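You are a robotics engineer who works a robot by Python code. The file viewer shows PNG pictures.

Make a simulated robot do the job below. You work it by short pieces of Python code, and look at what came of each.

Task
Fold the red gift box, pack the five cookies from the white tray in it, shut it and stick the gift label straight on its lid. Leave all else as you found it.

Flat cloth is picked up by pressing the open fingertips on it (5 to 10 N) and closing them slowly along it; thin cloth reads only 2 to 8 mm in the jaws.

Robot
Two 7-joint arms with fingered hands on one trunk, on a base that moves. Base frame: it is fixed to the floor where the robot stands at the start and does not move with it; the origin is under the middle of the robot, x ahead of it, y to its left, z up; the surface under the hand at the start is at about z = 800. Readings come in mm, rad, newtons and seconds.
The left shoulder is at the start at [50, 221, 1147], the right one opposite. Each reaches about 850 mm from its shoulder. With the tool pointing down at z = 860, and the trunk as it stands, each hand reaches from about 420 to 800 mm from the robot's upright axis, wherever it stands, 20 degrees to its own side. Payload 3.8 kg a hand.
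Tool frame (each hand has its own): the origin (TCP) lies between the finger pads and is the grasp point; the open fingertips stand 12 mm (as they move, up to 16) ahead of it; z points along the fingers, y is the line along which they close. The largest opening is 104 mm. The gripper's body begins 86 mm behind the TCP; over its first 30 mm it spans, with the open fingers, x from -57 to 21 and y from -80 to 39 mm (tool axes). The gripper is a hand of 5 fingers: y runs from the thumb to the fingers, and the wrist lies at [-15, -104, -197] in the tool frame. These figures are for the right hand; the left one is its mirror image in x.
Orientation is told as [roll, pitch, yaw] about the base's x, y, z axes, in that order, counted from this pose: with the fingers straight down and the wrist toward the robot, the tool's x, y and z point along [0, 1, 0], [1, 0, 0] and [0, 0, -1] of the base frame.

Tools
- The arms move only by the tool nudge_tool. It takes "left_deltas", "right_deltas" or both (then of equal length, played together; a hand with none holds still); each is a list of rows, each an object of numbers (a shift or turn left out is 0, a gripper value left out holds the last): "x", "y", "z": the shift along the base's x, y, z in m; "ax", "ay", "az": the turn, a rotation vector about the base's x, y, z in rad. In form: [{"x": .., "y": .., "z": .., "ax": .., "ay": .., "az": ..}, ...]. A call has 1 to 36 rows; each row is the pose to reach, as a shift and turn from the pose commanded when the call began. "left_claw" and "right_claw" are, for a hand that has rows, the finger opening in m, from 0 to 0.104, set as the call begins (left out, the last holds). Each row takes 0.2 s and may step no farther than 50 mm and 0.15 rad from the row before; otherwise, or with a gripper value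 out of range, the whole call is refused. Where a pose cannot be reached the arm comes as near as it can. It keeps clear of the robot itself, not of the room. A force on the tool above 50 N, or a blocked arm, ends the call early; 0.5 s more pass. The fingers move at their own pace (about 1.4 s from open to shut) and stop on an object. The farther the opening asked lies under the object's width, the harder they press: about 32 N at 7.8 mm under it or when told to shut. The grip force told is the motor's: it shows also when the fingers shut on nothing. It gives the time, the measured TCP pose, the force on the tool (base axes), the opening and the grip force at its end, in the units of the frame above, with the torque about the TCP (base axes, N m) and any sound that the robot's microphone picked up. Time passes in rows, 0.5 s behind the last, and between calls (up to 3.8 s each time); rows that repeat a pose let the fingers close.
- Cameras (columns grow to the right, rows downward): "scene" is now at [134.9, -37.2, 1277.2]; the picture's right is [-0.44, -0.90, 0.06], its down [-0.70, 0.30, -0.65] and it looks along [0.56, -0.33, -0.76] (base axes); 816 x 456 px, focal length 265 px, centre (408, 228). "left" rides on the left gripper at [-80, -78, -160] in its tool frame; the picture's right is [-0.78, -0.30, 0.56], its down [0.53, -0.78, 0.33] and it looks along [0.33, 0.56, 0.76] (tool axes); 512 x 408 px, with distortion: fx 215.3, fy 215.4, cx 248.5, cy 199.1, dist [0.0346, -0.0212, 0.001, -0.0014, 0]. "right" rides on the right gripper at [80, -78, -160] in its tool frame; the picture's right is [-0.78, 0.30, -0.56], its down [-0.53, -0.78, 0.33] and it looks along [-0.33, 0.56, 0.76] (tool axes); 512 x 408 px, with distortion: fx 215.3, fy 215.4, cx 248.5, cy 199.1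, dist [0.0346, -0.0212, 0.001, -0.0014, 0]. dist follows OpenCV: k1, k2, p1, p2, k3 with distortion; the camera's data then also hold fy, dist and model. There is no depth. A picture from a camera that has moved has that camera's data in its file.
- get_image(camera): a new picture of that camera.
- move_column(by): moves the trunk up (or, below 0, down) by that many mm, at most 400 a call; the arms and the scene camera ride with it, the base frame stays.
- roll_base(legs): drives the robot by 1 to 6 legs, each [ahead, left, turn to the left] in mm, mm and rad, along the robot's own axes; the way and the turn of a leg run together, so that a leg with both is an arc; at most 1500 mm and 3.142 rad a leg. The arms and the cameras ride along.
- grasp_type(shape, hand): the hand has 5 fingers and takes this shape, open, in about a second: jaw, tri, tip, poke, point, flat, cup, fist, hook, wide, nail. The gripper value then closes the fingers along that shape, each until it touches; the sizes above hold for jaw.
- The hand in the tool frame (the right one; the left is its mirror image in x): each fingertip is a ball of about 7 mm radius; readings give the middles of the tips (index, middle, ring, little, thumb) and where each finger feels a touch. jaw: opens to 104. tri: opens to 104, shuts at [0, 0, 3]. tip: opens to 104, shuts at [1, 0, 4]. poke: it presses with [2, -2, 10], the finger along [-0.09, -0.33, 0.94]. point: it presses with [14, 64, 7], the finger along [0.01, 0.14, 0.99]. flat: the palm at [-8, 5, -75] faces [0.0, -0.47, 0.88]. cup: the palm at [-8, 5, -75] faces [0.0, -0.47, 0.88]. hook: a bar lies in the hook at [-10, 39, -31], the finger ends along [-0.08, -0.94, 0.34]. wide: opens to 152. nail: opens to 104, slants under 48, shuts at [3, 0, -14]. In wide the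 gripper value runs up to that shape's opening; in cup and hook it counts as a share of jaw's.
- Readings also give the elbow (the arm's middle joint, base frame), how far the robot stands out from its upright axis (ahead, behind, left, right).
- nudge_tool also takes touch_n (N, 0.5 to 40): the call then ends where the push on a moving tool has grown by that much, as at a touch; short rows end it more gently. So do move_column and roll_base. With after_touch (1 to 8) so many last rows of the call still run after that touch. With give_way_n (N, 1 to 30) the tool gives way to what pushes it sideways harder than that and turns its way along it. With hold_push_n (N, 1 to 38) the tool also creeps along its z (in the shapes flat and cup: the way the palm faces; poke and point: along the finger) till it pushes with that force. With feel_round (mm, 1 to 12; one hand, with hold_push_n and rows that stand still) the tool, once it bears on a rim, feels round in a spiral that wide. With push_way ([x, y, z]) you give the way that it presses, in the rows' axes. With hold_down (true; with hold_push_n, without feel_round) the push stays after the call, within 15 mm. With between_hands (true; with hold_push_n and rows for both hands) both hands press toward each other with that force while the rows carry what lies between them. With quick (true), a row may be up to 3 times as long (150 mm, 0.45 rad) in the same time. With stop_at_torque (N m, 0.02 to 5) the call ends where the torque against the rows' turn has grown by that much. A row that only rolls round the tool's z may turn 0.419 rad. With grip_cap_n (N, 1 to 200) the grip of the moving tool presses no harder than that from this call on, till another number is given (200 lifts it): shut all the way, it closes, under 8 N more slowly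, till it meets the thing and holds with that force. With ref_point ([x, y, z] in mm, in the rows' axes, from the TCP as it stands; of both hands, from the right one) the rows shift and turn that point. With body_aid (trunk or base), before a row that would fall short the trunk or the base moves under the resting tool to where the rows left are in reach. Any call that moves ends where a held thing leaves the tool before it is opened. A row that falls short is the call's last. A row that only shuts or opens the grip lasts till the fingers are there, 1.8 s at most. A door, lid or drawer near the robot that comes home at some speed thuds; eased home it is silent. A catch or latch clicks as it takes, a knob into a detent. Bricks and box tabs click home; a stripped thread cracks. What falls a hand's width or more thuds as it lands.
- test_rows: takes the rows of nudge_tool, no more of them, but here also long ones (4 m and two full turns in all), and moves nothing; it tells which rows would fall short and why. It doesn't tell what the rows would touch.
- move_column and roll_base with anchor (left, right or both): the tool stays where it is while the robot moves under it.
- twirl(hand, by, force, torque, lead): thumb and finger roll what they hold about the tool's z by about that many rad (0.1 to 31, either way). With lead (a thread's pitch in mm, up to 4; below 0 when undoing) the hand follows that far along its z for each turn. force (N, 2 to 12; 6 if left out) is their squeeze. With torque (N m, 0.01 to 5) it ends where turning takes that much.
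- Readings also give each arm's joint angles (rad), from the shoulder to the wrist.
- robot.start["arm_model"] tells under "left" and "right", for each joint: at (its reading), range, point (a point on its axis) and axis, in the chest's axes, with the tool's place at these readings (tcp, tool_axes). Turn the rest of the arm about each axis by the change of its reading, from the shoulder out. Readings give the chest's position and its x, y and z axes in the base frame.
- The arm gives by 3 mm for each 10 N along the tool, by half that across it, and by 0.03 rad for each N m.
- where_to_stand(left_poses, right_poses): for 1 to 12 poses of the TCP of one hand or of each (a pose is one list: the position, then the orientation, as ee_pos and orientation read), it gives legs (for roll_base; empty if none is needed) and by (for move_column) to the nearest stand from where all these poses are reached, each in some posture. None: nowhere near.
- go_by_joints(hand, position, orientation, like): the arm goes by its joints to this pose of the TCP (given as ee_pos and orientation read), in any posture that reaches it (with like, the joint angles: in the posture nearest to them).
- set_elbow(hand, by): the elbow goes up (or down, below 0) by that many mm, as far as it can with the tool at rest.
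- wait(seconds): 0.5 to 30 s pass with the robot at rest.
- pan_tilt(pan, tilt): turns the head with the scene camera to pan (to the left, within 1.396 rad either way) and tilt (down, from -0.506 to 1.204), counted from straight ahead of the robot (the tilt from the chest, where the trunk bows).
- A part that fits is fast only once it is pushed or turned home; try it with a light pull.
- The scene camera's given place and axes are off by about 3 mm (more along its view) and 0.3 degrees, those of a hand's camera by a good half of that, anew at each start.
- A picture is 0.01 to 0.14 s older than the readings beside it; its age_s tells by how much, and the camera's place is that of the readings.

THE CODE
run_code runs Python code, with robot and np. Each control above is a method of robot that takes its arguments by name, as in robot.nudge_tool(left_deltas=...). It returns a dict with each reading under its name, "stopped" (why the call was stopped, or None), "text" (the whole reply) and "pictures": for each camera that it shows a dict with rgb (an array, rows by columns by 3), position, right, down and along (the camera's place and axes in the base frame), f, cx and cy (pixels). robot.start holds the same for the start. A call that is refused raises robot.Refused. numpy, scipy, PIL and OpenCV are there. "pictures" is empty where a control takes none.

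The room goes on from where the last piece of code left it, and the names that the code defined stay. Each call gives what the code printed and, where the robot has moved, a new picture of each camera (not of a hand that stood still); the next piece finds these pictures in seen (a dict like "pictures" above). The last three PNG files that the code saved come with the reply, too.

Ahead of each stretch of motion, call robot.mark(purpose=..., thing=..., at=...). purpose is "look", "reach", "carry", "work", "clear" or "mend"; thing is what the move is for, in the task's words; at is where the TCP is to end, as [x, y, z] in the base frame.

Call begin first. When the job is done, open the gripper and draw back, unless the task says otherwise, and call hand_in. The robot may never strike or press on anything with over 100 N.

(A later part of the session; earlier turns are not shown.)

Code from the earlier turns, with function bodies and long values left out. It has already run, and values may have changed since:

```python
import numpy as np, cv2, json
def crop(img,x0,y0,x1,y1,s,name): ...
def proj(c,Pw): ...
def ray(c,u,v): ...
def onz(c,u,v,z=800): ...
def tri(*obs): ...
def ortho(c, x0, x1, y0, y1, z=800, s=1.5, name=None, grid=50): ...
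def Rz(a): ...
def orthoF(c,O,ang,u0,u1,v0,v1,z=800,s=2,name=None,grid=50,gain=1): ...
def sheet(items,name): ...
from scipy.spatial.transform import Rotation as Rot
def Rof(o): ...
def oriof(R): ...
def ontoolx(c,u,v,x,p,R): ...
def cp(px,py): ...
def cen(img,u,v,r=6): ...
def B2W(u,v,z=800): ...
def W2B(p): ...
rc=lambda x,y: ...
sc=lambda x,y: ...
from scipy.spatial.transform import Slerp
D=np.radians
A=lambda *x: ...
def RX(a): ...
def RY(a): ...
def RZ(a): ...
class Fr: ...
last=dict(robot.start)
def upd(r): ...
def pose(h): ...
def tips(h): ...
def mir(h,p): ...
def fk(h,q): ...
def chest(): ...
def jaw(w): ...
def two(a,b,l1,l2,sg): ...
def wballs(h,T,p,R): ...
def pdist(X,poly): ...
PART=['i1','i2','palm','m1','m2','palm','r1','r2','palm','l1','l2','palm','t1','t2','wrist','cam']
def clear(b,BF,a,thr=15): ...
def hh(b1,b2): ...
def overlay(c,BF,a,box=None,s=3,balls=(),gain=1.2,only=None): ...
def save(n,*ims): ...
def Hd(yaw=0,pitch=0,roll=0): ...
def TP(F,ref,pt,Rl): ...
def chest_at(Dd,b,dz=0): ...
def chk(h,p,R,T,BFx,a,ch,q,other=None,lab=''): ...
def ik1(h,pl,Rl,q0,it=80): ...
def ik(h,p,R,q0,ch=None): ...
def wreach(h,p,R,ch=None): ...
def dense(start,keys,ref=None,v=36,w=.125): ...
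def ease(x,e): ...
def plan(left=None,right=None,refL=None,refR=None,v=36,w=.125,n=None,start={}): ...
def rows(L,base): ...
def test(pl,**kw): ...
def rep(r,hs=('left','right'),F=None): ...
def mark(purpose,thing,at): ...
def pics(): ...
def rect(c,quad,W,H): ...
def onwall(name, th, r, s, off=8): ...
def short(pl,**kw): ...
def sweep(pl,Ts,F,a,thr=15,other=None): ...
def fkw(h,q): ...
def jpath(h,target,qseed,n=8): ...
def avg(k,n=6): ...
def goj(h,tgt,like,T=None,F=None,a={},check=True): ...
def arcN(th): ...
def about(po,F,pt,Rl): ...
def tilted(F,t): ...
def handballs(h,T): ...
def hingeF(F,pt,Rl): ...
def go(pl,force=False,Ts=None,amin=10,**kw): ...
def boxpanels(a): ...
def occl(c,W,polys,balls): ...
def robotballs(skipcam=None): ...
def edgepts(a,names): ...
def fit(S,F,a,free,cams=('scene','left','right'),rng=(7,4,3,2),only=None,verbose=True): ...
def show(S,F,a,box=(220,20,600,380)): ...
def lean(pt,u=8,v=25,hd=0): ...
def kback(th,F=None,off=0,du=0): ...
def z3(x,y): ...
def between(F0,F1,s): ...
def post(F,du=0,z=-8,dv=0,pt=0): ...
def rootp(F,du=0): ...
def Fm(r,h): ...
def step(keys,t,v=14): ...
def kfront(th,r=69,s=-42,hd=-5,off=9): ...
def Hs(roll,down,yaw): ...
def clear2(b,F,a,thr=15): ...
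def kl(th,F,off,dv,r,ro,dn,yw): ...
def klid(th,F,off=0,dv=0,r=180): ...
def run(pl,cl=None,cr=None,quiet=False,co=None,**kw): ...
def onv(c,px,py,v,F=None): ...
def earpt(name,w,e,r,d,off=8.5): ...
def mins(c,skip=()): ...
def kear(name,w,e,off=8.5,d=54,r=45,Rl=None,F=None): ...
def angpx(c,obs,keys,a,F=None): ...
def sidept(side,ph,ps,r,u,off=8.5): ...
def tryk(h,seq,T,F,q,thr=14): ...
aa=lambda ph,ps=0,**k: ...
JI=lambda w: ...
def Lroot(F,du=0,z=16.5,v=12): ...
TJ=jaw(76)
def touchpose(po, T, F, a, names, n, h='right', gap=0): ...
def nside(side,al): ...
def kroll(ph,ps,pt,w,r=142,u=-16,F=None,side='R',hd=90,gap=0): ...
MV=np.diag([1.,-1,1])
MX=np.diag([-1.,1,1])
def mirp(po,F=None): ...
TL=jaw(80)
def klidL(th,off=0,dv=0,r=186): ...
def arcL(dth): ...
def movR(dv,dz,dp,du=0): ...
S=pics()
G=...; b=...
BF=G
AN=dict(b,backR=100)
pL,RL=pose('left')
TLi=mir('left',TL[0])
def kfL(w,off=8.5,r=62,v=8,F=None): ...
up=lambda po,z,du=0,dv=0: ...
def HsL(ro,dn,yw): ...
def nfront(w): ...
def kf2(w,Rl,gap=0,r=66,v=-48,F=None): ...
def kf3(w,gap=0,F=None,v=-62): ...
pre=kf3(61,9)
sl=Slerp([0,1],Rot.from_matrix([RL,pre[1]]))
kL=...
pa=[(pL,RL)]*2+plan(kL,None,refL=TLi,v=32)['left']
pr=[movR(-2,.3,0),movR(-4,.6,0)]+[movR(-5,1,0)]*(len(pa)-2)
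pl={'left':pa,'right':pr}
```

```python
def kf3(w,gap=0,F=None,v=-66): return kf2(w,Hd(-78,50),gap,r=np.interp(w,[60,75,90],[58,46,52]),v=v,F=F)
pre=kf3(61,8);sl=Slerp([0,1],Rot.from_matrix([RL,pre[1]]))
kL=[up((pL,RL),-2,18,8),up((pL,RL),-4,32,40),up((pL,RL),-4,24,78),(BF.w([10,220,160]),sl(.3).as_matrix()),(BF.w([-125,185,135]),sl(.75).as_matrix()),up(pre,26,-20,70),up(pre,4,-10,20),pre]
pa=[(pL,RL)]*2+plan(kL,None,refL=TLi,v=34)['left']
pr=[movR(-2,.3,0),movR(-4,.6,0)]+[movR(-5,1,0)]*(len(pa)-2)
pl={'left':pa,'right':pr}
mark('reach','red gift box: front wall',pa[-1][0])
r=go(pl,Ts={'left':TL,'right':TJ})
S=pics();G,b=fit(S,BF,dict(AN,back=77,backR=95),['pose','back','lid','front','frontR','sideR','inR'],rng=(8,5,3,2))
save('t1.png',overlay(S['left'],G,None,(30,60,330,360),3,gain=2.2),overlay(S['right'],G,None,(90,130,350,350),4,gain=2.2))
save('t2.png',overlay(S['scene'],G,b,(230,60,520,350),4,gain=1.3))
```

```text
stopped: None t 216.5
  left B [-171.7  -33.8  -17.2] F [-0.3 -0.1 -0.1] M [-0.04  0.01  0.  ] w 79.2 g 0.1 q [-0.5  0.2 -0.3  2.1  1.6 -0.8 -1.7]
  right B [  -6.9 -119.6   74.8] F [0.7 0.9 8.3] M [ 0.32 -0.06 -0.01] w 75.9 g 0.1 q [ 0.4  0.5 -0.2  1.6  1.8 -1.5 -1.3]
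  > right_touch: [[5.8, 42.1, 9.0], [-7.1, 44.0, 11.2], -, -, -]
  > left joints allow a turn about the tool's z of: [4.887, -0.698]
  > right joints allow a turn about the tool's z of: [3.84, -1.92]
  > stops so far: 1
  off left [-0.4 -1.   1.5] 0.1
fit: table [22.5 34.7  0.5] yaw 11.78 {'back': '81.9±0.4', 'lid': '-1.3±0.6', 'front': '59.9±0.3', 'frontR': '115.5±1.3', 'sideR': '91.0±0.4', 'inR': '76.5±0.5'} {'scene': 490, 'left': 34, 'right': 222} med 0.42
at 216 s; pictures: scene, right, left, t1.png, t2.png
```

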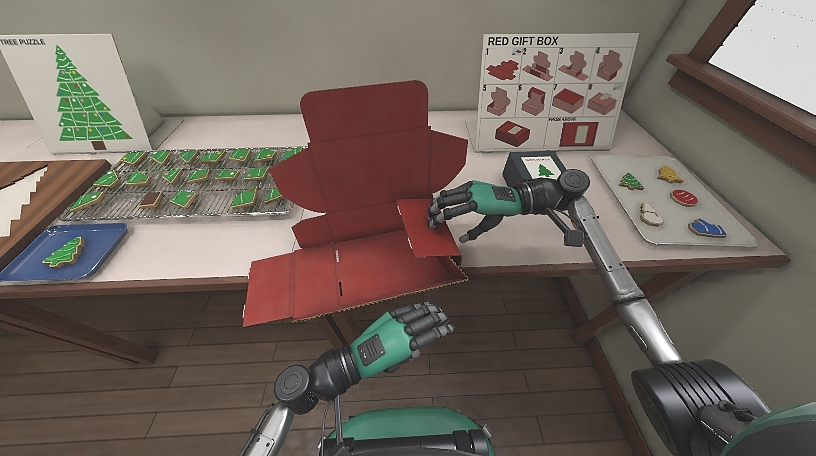

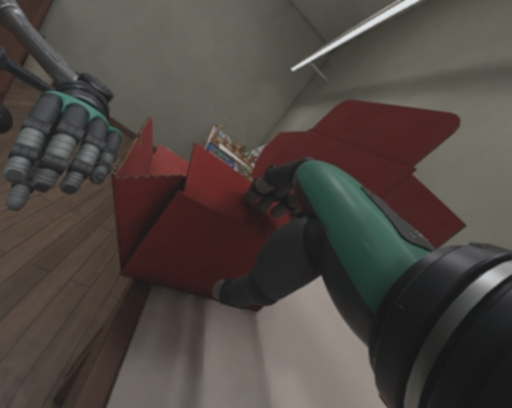

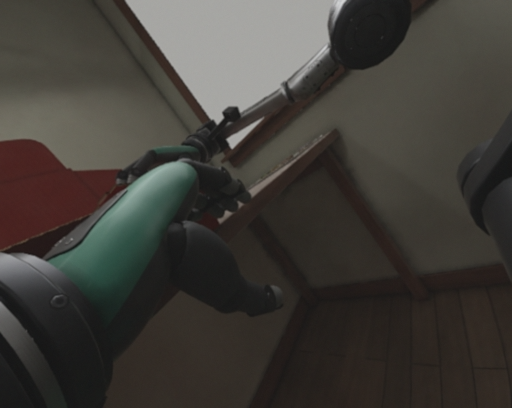

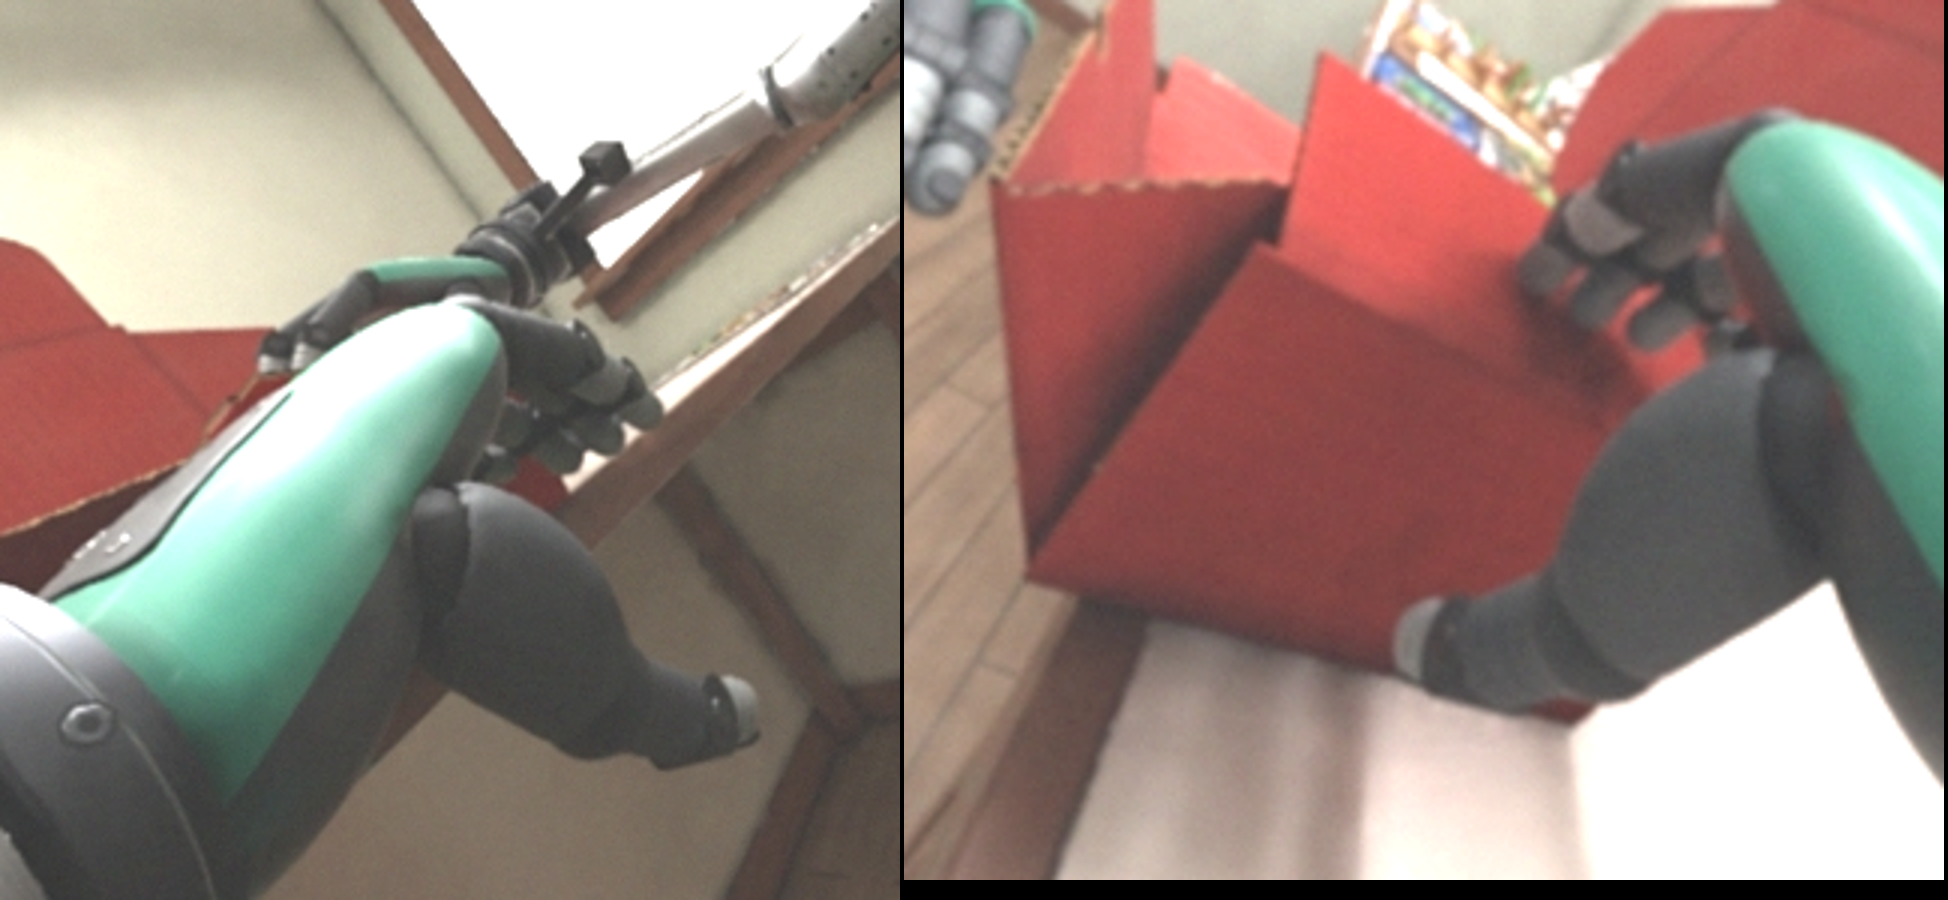

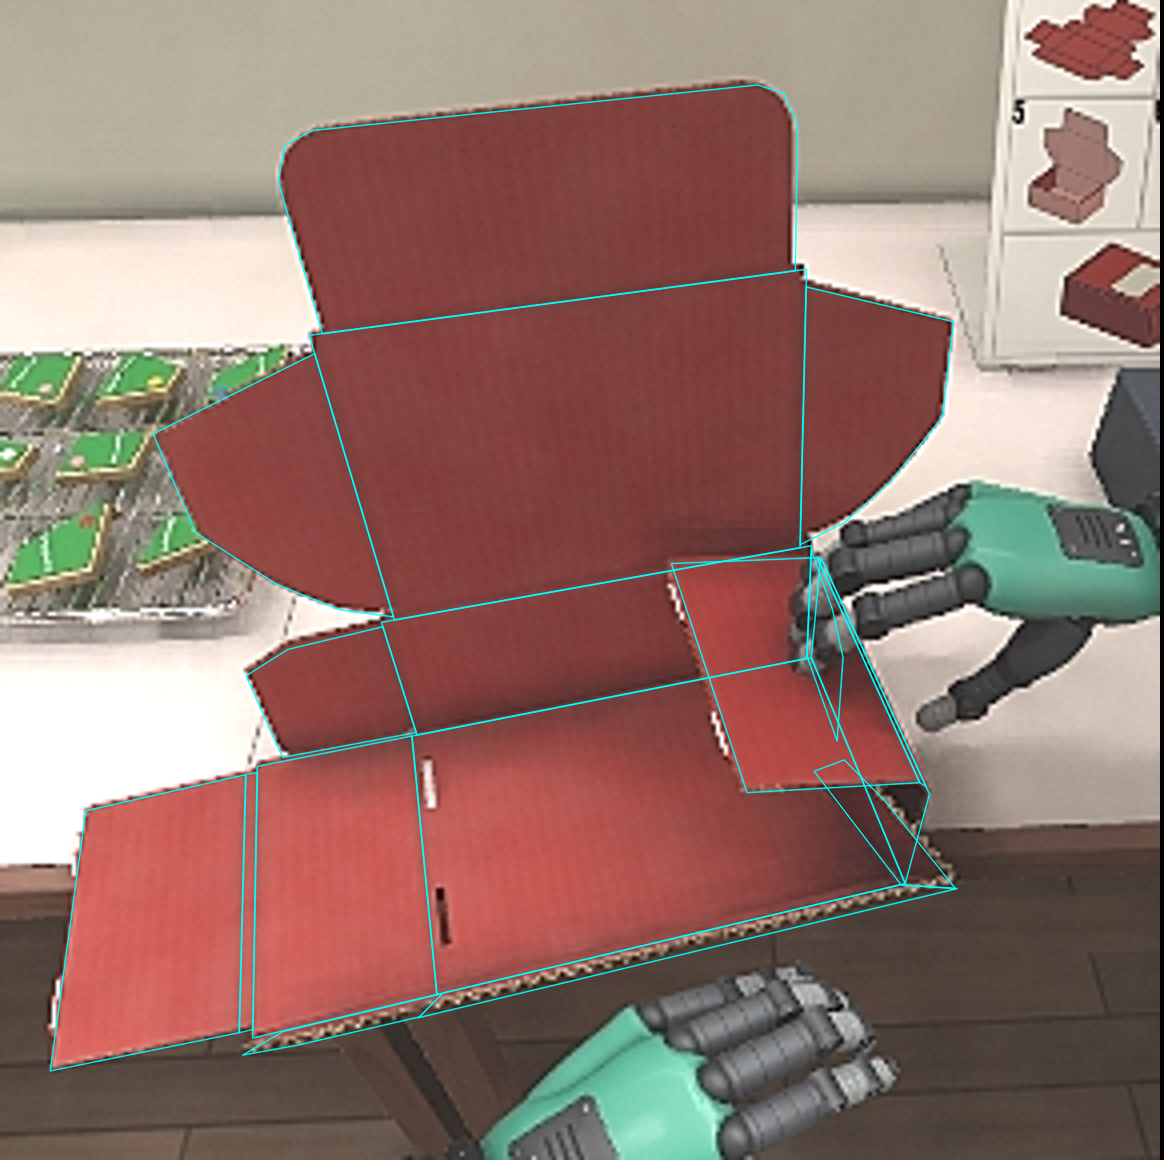

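```python
BF=G;AN=dict(b,backR=92)
pR,RR=pose('right');ti=pR+RR@tips('right')[0]
kk=[kf3(w) for w in(62,68,75,82,88)]
for po in kk: print(BF.l(po[0]).round())
pa=plan(kk,None,v=7)['left'];pa+=pa[-1:]
pr=[movR(0,1.2,0),movR(-1,2.2,0)]+[movR(-1.5,2.5,0)]*(len(pa)-2)
pl={'left':pa,'right':pr}
mark('work','red gift box: stand the front wall upright',pa[-1][0])
r=go(pl,Ts={'left':TL,'right':TJ})
S=pics();G,b=fit(S,BF,dict(AN,front=84,frontR=95),['pose','back','lid','front','frontR','sideR','inR'],rng=(10,7,4,2))
save('t1.png',overlay(S['right'],G,None,(60,110,350,350),4,gain=2.2))
save('t2.png',overlay(S['scene'],G,b,(230,60,520,350),4,gain=1.3))
```

```text
[-163.  -33.  -14.]
[-157.  -33.   -9.]
[-149.  -33.   -4.]
[-142.  -33.    8.]
[-134.  -33.   16.]
stopped: None t 218.9
  left B [-131.9  -34.4   13.8] F [-1.3 -0.1 -0.2] M [-0.02 -0.03  0.01] w 79.2 g 0.0 q [-0.3  0.2 -0.3  2.1  1.5 -0.8 -1.5]
  right B [  -7.  -121.3   75.5] F [-0.5 -0.8  2.4] M [ 0.1  -0.04 -0.02] w 75.2 g 0.1 q [ 0.4  0.5 -0.2  1.6  1.8 -1.5 -1.3]
  > left_touch: [-, -, -, [50.5, 44.4, -29.1], -]
  > right_touch: [-, [-6.9, 44.4, 12.7], -, -, -]
  > left joints allow a turn about the tool's z of: [4.887, -0.698]
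  > right joints allow a turn about the tool's z of: [3.84, -1.92]
  > stops so far: 1
  off left [ 1.6 -1.6 -2.6] 0.1
  off right [-0.1 -0.2 -1.8] 0.6
fit: table [24.5 35.6  0.5] yaw 11.39 {'back': '82.6±0.4', 'lid': '-2.2±0.6', 'front': '86.0±0.3', 'frontR': '89.8±2.5', 'sideR': '88.9±0.3', 'inR': '79.3±0.5'} {'scene': 542, 'left': 52, 'right': 151} med 0.34
at 219 s; pictures: scene, left, t1.png, t2.png
```

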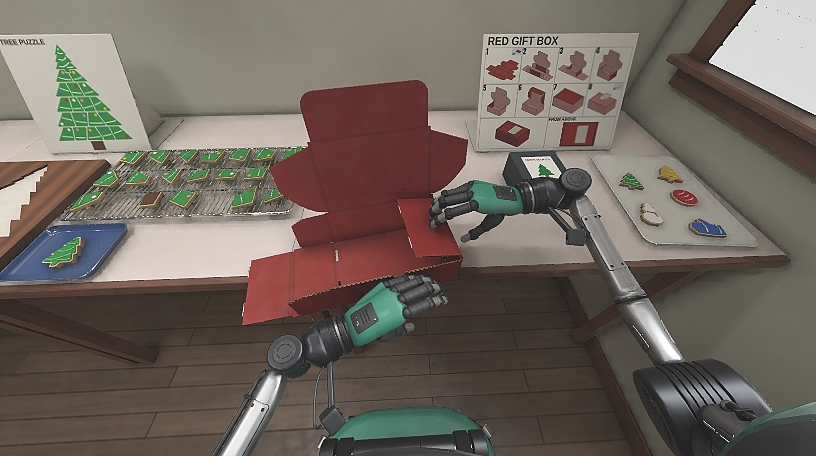

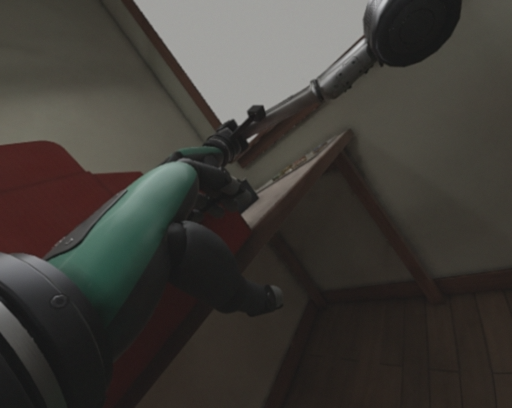

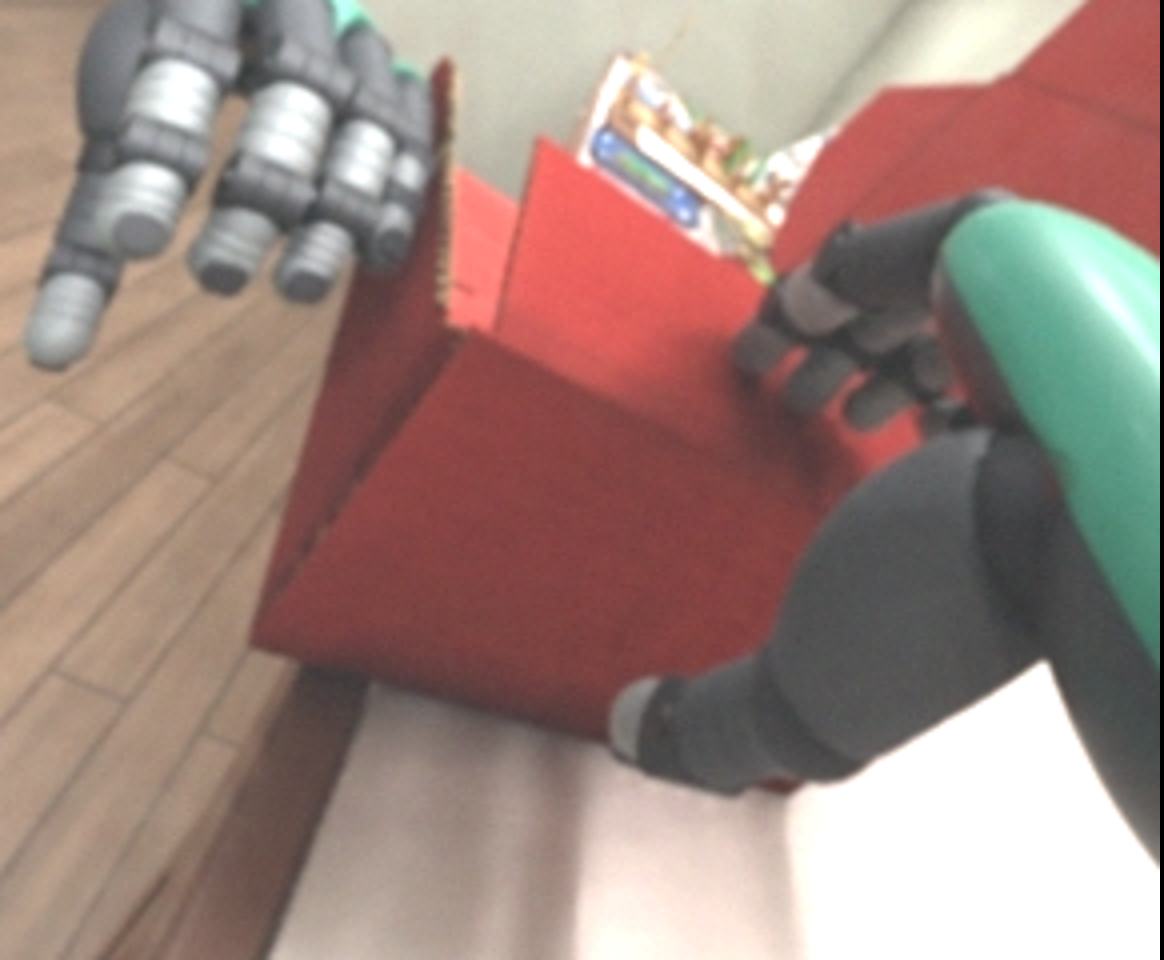

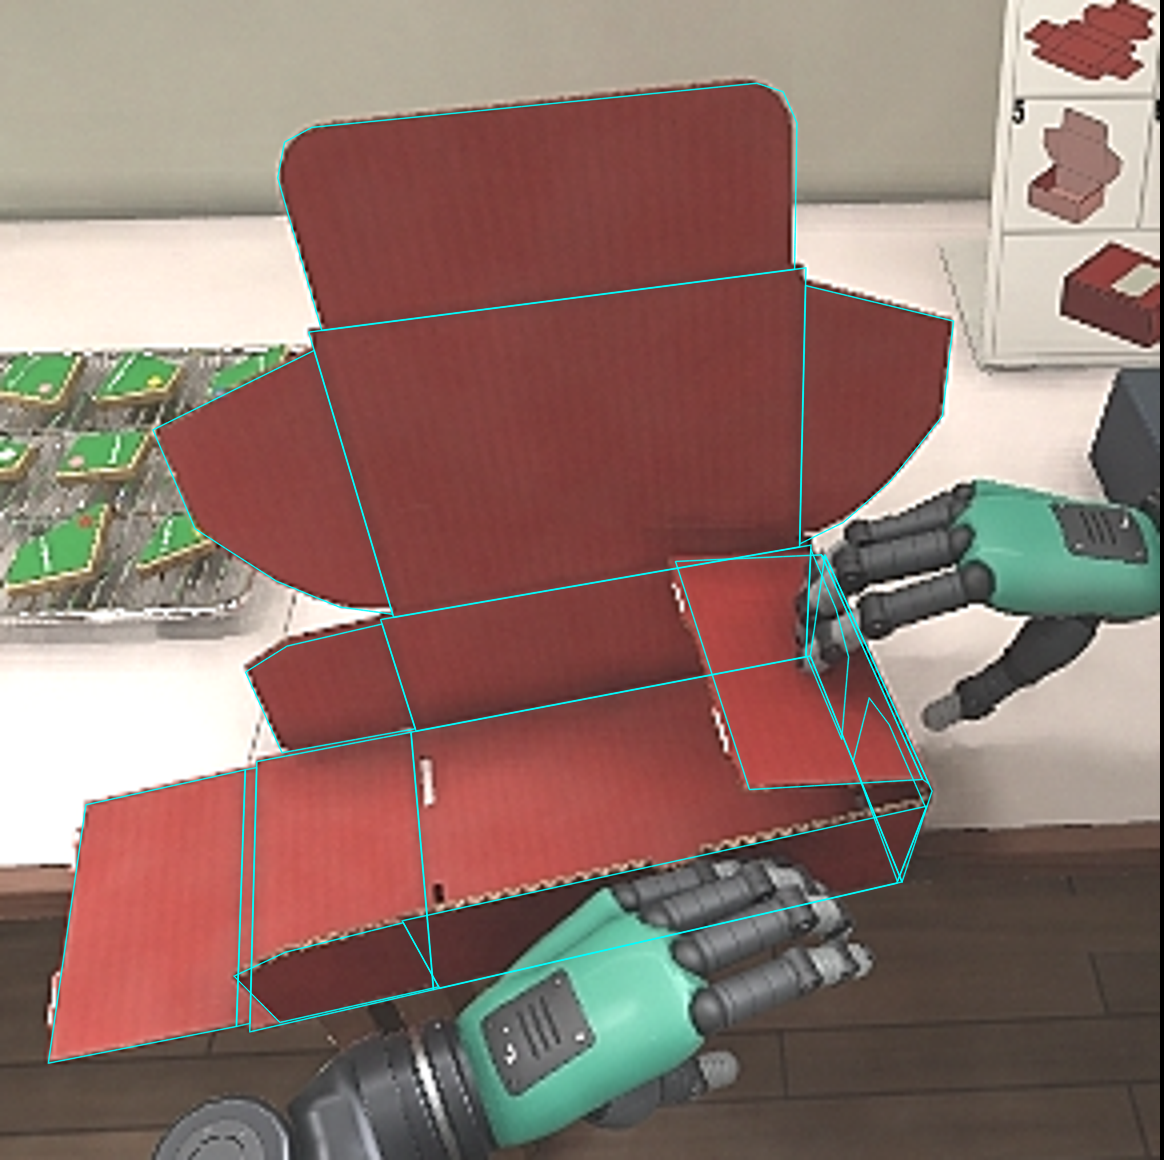

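```python
BF=G;AN=dict(b,backR=90,frontR=90)
def kth(w,zt,pt,u=-4,dv=0,F=None,side='R'):
    F=F or BF;po=TP(F,jaw(w)[4],[u,-126.6+dv,zt],Hd(90,pt))
    return po if side=='R' else mirp(po,F)
def psi_for(po,w,F=None,side='R',ph=90):
    F=F or BF;b_=wballs('right' if side=='R' else 'left',jaw(w),*po);X=F.l(b_[:,:3]);fi=b_[:,4]<12
    for ps in range(180,0,-1):
        pass
    out=None
    for ps in range(60,181):
        al=ph+ps;n=nside(side,al);P0=boxpanels({'side'+side:ph,'in'+side:ps})['in'+side]
        m=np.isin(b_[:,4],[1,4,7,10]);d=((X[m]-P0[0])@n-b_[m,3]-1.5).min()
        if d>=0: return ps
    return 181
STEPS=[(58,58,22),(42,54,0),(24,46,-2),(9,42,0)]
for w,zt,pt in STEPS:
    po=kth(w,zt,pt);ps=psi_for(po,w);print(w,ps,BF.l(po[0]).round(1),BF.l(po[0]+po[1]@jaw(w)[0]).round(),clear2(wballs('right',jaw(w),*po),BF,dict(AN,sideR=90,inR=min(ps,180)),5))
pl=plan(None,[kth(*STEPS[0])],v=8,w=.08);print(short(pl))
mark('work','red gift box: roll the right inner wall over',pl['right'][-1][0])
r=go(pl,Ts={'right':jaw(58)},cr=58);print(tips('right'))
S=pics();G,b=fit(S,BF,dict(AN,inR=101),['pose','back','lid','front','sideR','inR'],rng=(10,7,4,2))
save('t1.png',overlay(S['right'],G,None,(60,110,380,380),3,gain=2.2),overlay(S['scene'],G,b,(230,60,520,350),3,gain=1.3))
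```

```text
58 104 [ -4.  -93.2  74.1] [-10. -59.  84.] {'frontR:t2': 4, 'sideR:t2': 0, 'inR:i2': 1, 'inR:m2': 1, 'inR:r2': 4}
42 138 [ -4.  -97.6  56.6] [-10. -70.  53.] {'frontR:t2': 4, 'sideR:t2': 0, 'inR:i2': 0, 'inR:m2': 0, 'inR:r2': 4}
24 161 [  -4.  -106.5   48.1] [-10. -88.  44.] {'frontR:t2': 4, 'sideR:t2': 0, 'inR:i2': 1, 'inR:m2': 1, 'inR:r2': 3}
9 180 [  -4.  -114.1   44.9] [ -10. -103.   41.] {'frontR:i2': 4, 'frontR:t2': 4, 'backR:m2': 4, 'backR:r2': 5, 'sideR:t2': 0, 'inR:i2': 0, 'inR:m2': 0, 'inR:r2': 1, 'inR:l2': 3}
N=6 every row is in reach
stopped: None t 220.6
  right B [ -4.6 -93.3  74.7] F [ 0.1 -0.8  3.6] M [ 0.15 -0.04  0.02] w 57.7 g 0.0 q [ 0.7  0.5 -0.4  1.6  1.6 -1.6 -1.2]
  > right_touch: [-, [-12.2, 35.0, 11.1], -, -, -]
  > right joints allow a turn about the tool's z of: [2.443, -2.094]
  > stops so far: 1
[[  6.4  35.8   4. ]
 [-10.9  34.8   4.2]
 [-27.4  36.3  -0.6]
 [-43.   38.7 -12.3]
 [  0.2 -37.4   2.9]]
fit: table [22.8 44.9  0.5] yaw 11.17 {'back': '82.4±0.6', 'lid': '-0.5±0.8', 'front': '86.8±0.3', 'sideR': '89.0±0.3', 'inR': '103.9±0.7'} {'scene': 499, 'left': 39, 'right': 177} med 0.42
at 221 s; pictures: scene, right, t1.png
```

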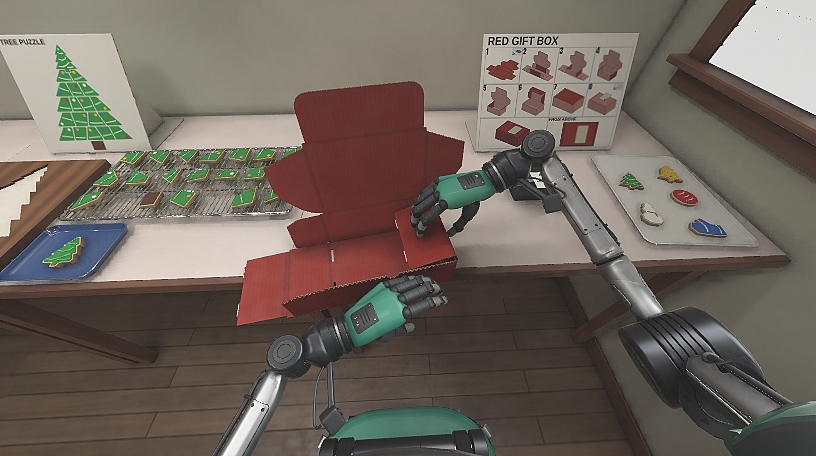

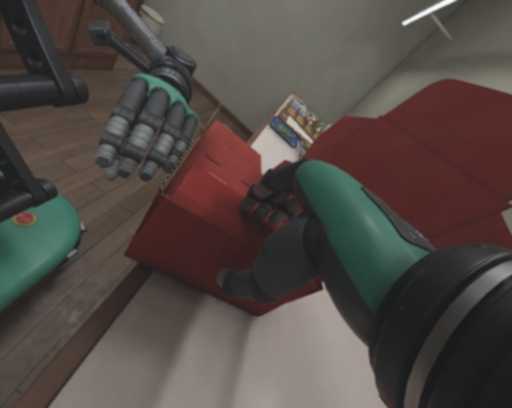

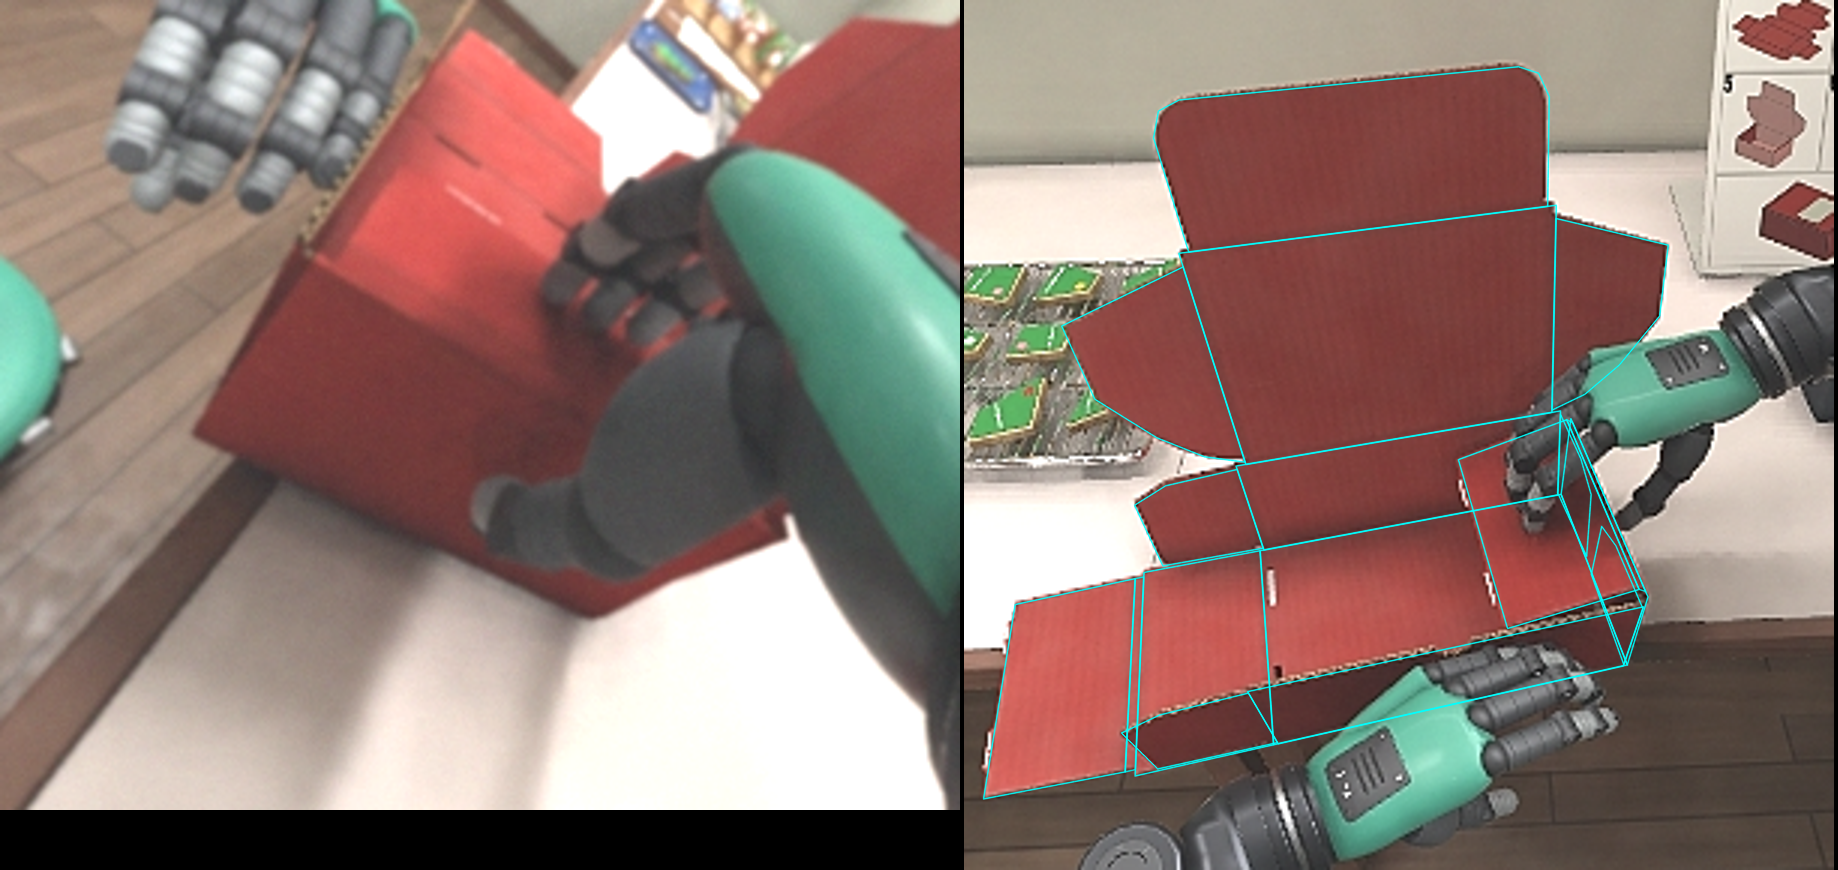

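```python
BF=G;AN=b
po=kth(37,57,3,dv=-1);print(psi_for(po,37))
pl=plan(None,[po],v=8,w=.1)
r=go(pl,Ts={'right':jaw(37)},cr=37);print(tips('right'))
S=pics();G,b=fit(S,BF,dict(AN,inR=135),['pose','back','lid','front','sideR','inR'],rng=(10,7,4,2))
save('t1.png',overlay(S['right'],G,None,(60,110,380,380),3,gain=2.2),overlay(S['scene'],G,b,(230,60,520,350),3,gain=1.3))
```

```text
139
stopped: None t 222.1
  right B [  -4.2 -100.6   61.6] F [-0.7  0.4  4.9] M [ 0.1  -0.05 -0.02] w 42.1 g 4.3 q [ 0.8  0.5 -0.6  1.7  1.4 -1.6 -1. ]
  > right_touch: [[5.5, 22.2, 7.4], [-12.3, 26.8, 11.0], [-28.2, 19.8, 3.4], -, [0.4, -18.4, 2.6]]
  > right joints allow a turn about the tool's z of: [2.618, -2.269]
  > stops so far: 1
[[  6.1  26.8   4. ]
 [-10.7  28.    3.5]
 [-28.5  24.4   0. ]
 [-42.6  26.7 -12.1]
 [ -0.9 -25.4   2. ]]
fit: table [21.8 44.8  0.5] yaw 11.01 {'back': '83.5±0.6', 'lid': '-2.6±0.9', 'front': '87.4±0.3', 'sideR': '86.9±0.5', 'inR': '133.2±0.9'} {'scene': 472, 'left': 33, 'right': 155} med 0.41
at 222 s; pictures: scene, right, t1.png
```

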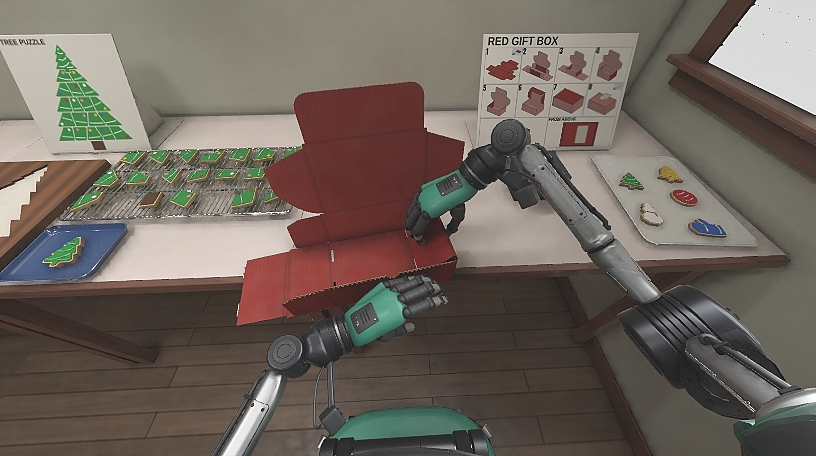

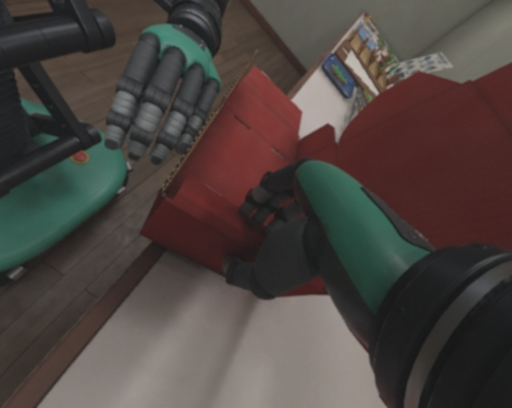

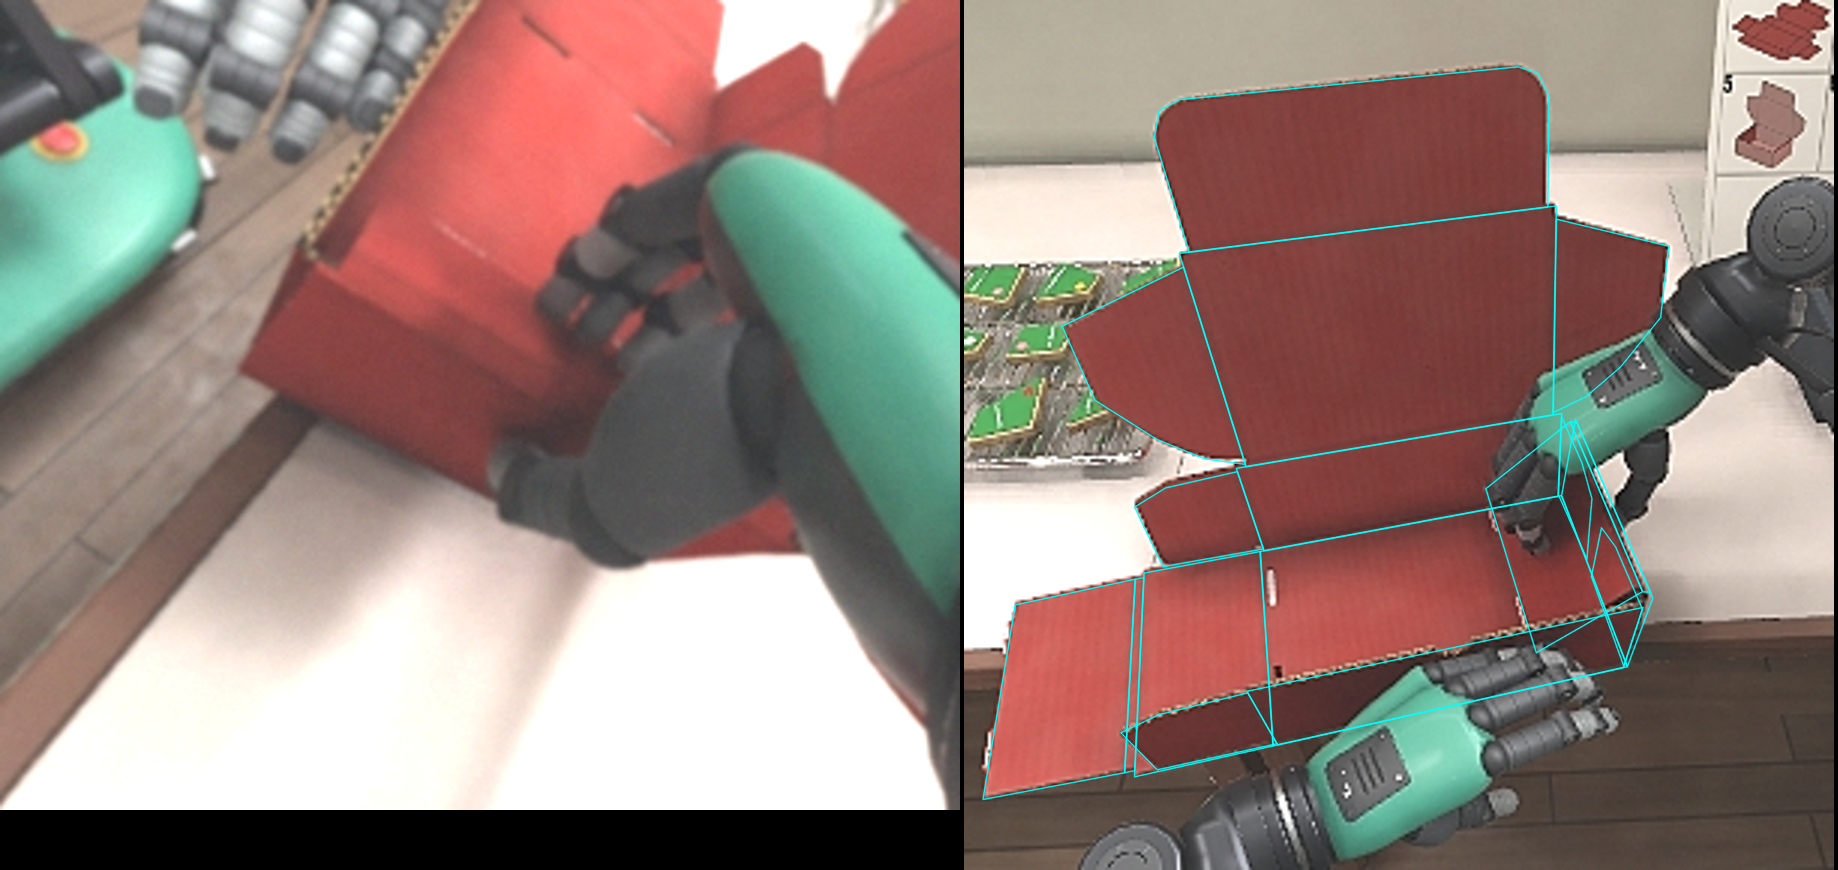

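```python
BF=G;AN=b
po=kth(9,44,0,dv=-.5)
pl=plan(None,[po],n=3);pl['right']+=[po]*4
r=go(pl,Ts={'right':jaw(12)},cr=0,grip_cap_n=20);print(tips('right'))
S=pics();G,b=fit(S,BF,dict(AN,inR=176,sideR=89),['pose','back','lid','front','sideR','inR'],rng=(7,4,2))
save('t1.png',overlay(S['right'],G,None,(60,110,380,380),3,gain=2.2),overlay(S['scene'],G,None,(360,160,500,310),6,gain=1.7))
```

```text
stopped: None t 223.8
  right B [  -2.  -114.2   48.8] F [0.9 1.8 8.9] M [0.2  0.   0.03] w 38.0 g 4.7 q [ 0.8  0.5 -0.6  1.7  1.3 -1.6 -1.1]
  > left_mean force: [-0.15, 0.24, 0.09]
  > right_mean force: [0.95, 2.22, 8.12]
  > right_touch: [[7.0, 22.9, 5.3], [-12.9, 24.2, 9.0], [-27.4, 19.7, 2.5], -, [-0.1, -16.5, 2.5]]
  > right joints allow a turn about the tool's z of: [2.793, -2.269]
  > stops so far: 1
  off right [2.  0.4 1.9] 0.5
[[  6.1  26.8   4. ]
 [-10.4  27.2   3. ]
 [-27.   25.2  -0.5]
 [-42.6  25.2 -12.1]
 [ -0.1 -24.1   3.1]]
fit: table [24.6 35.3  0.5] yaw 10.65 {'back': '84.1±0.5', 'lid': '-3.0±0.8', 'front': '86.5±0.3', 'sideR': '87.2±0.4', 'inR': '160.8±4.0'} {'scene': 452, 'left': 45, 'right': 141} med 0.37
at 224 s; pictures: scene, right, t1.png
```

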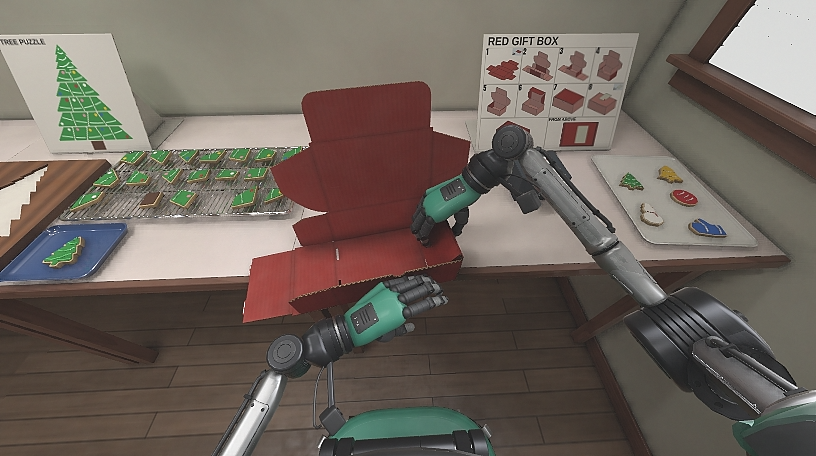

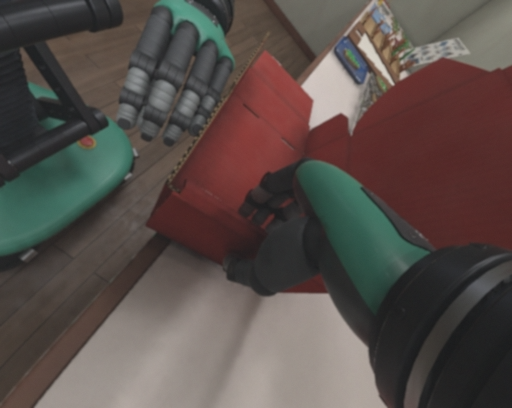

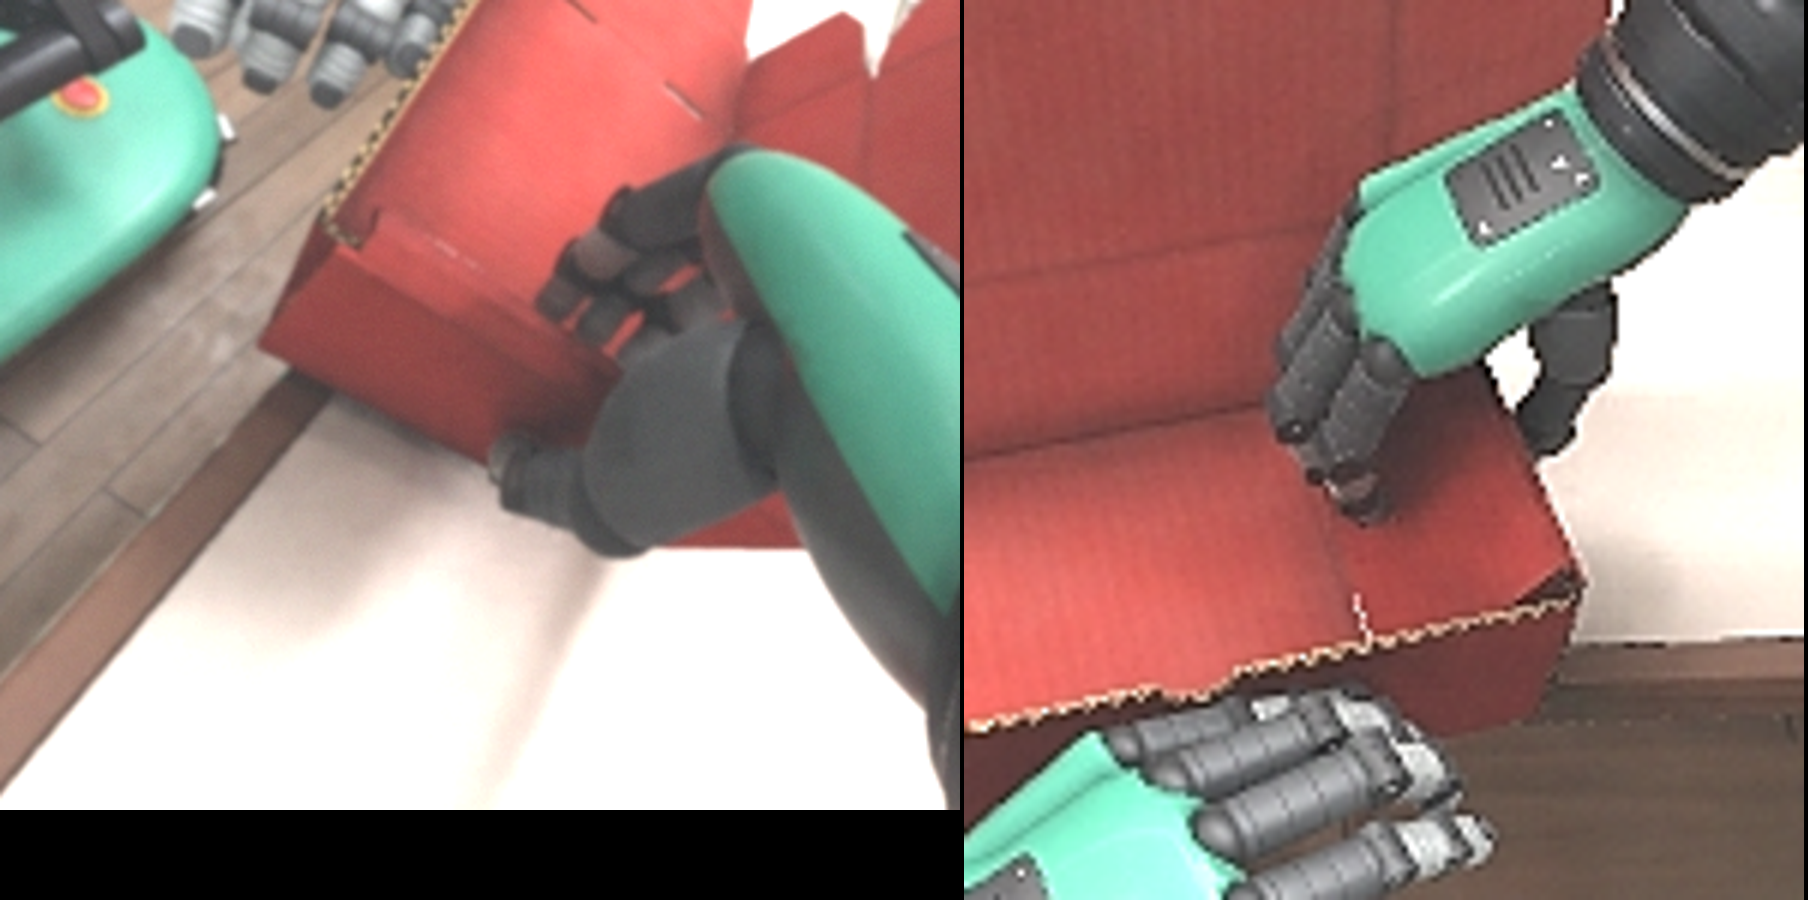

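```python
BF=G
pR,RR=pose('right')
pl={'right':[(pR+A(0,0,2),RR),(pR+A(0,0,3.5),RR)]+[(pR+A(0,0,3.5),RR)]*5}
r=run(pl,cr=5,grip_cap_n=200);print(tips('right'))
S=pics()
save('t1.png',overlay(S['right'],G,None,(60,110,380,380),3,gain=2.2),overlay(S['scene'],G,None,(360,160,500,310),6,gain=1.7))
```

```text
stopped: None t 225.7
  right B [  -1.7 -104.3   49.2] F [-0.6 -0.3  3.2] M [0.07 0.01 0.02] w 33.0 g 12.8 q [ 0.8  0.5 -0.6  1.7  1.3 -1.6 -1. ]
  > left_mean force: [-0.41, 0.07, -0.08]
  > right_mean force: [0.29, 0.81, 3.01]
  > right_touch: [[6.0, 20.8, 6.8], [-11.9, 22.2, 10.0], [-26.7, 18.0, 2.8], -, [0.6, -17.0, 3.7]]
  > right joints allow a turn about the tool's z of: [2.618, -2.269]
  > stops so far: 1
  off right [ 0.5 -0.  -3.1] 0.3
[[  5.6  23.6   3.8]
 [-10.6  25.    4.8]
 [-27.5  22.7  -0.2]
 [-41.8  20.5 -11.8]
 [  0.9 -21.7   3.1]]
at 226 s; pictures: scene, right, t1.png
```

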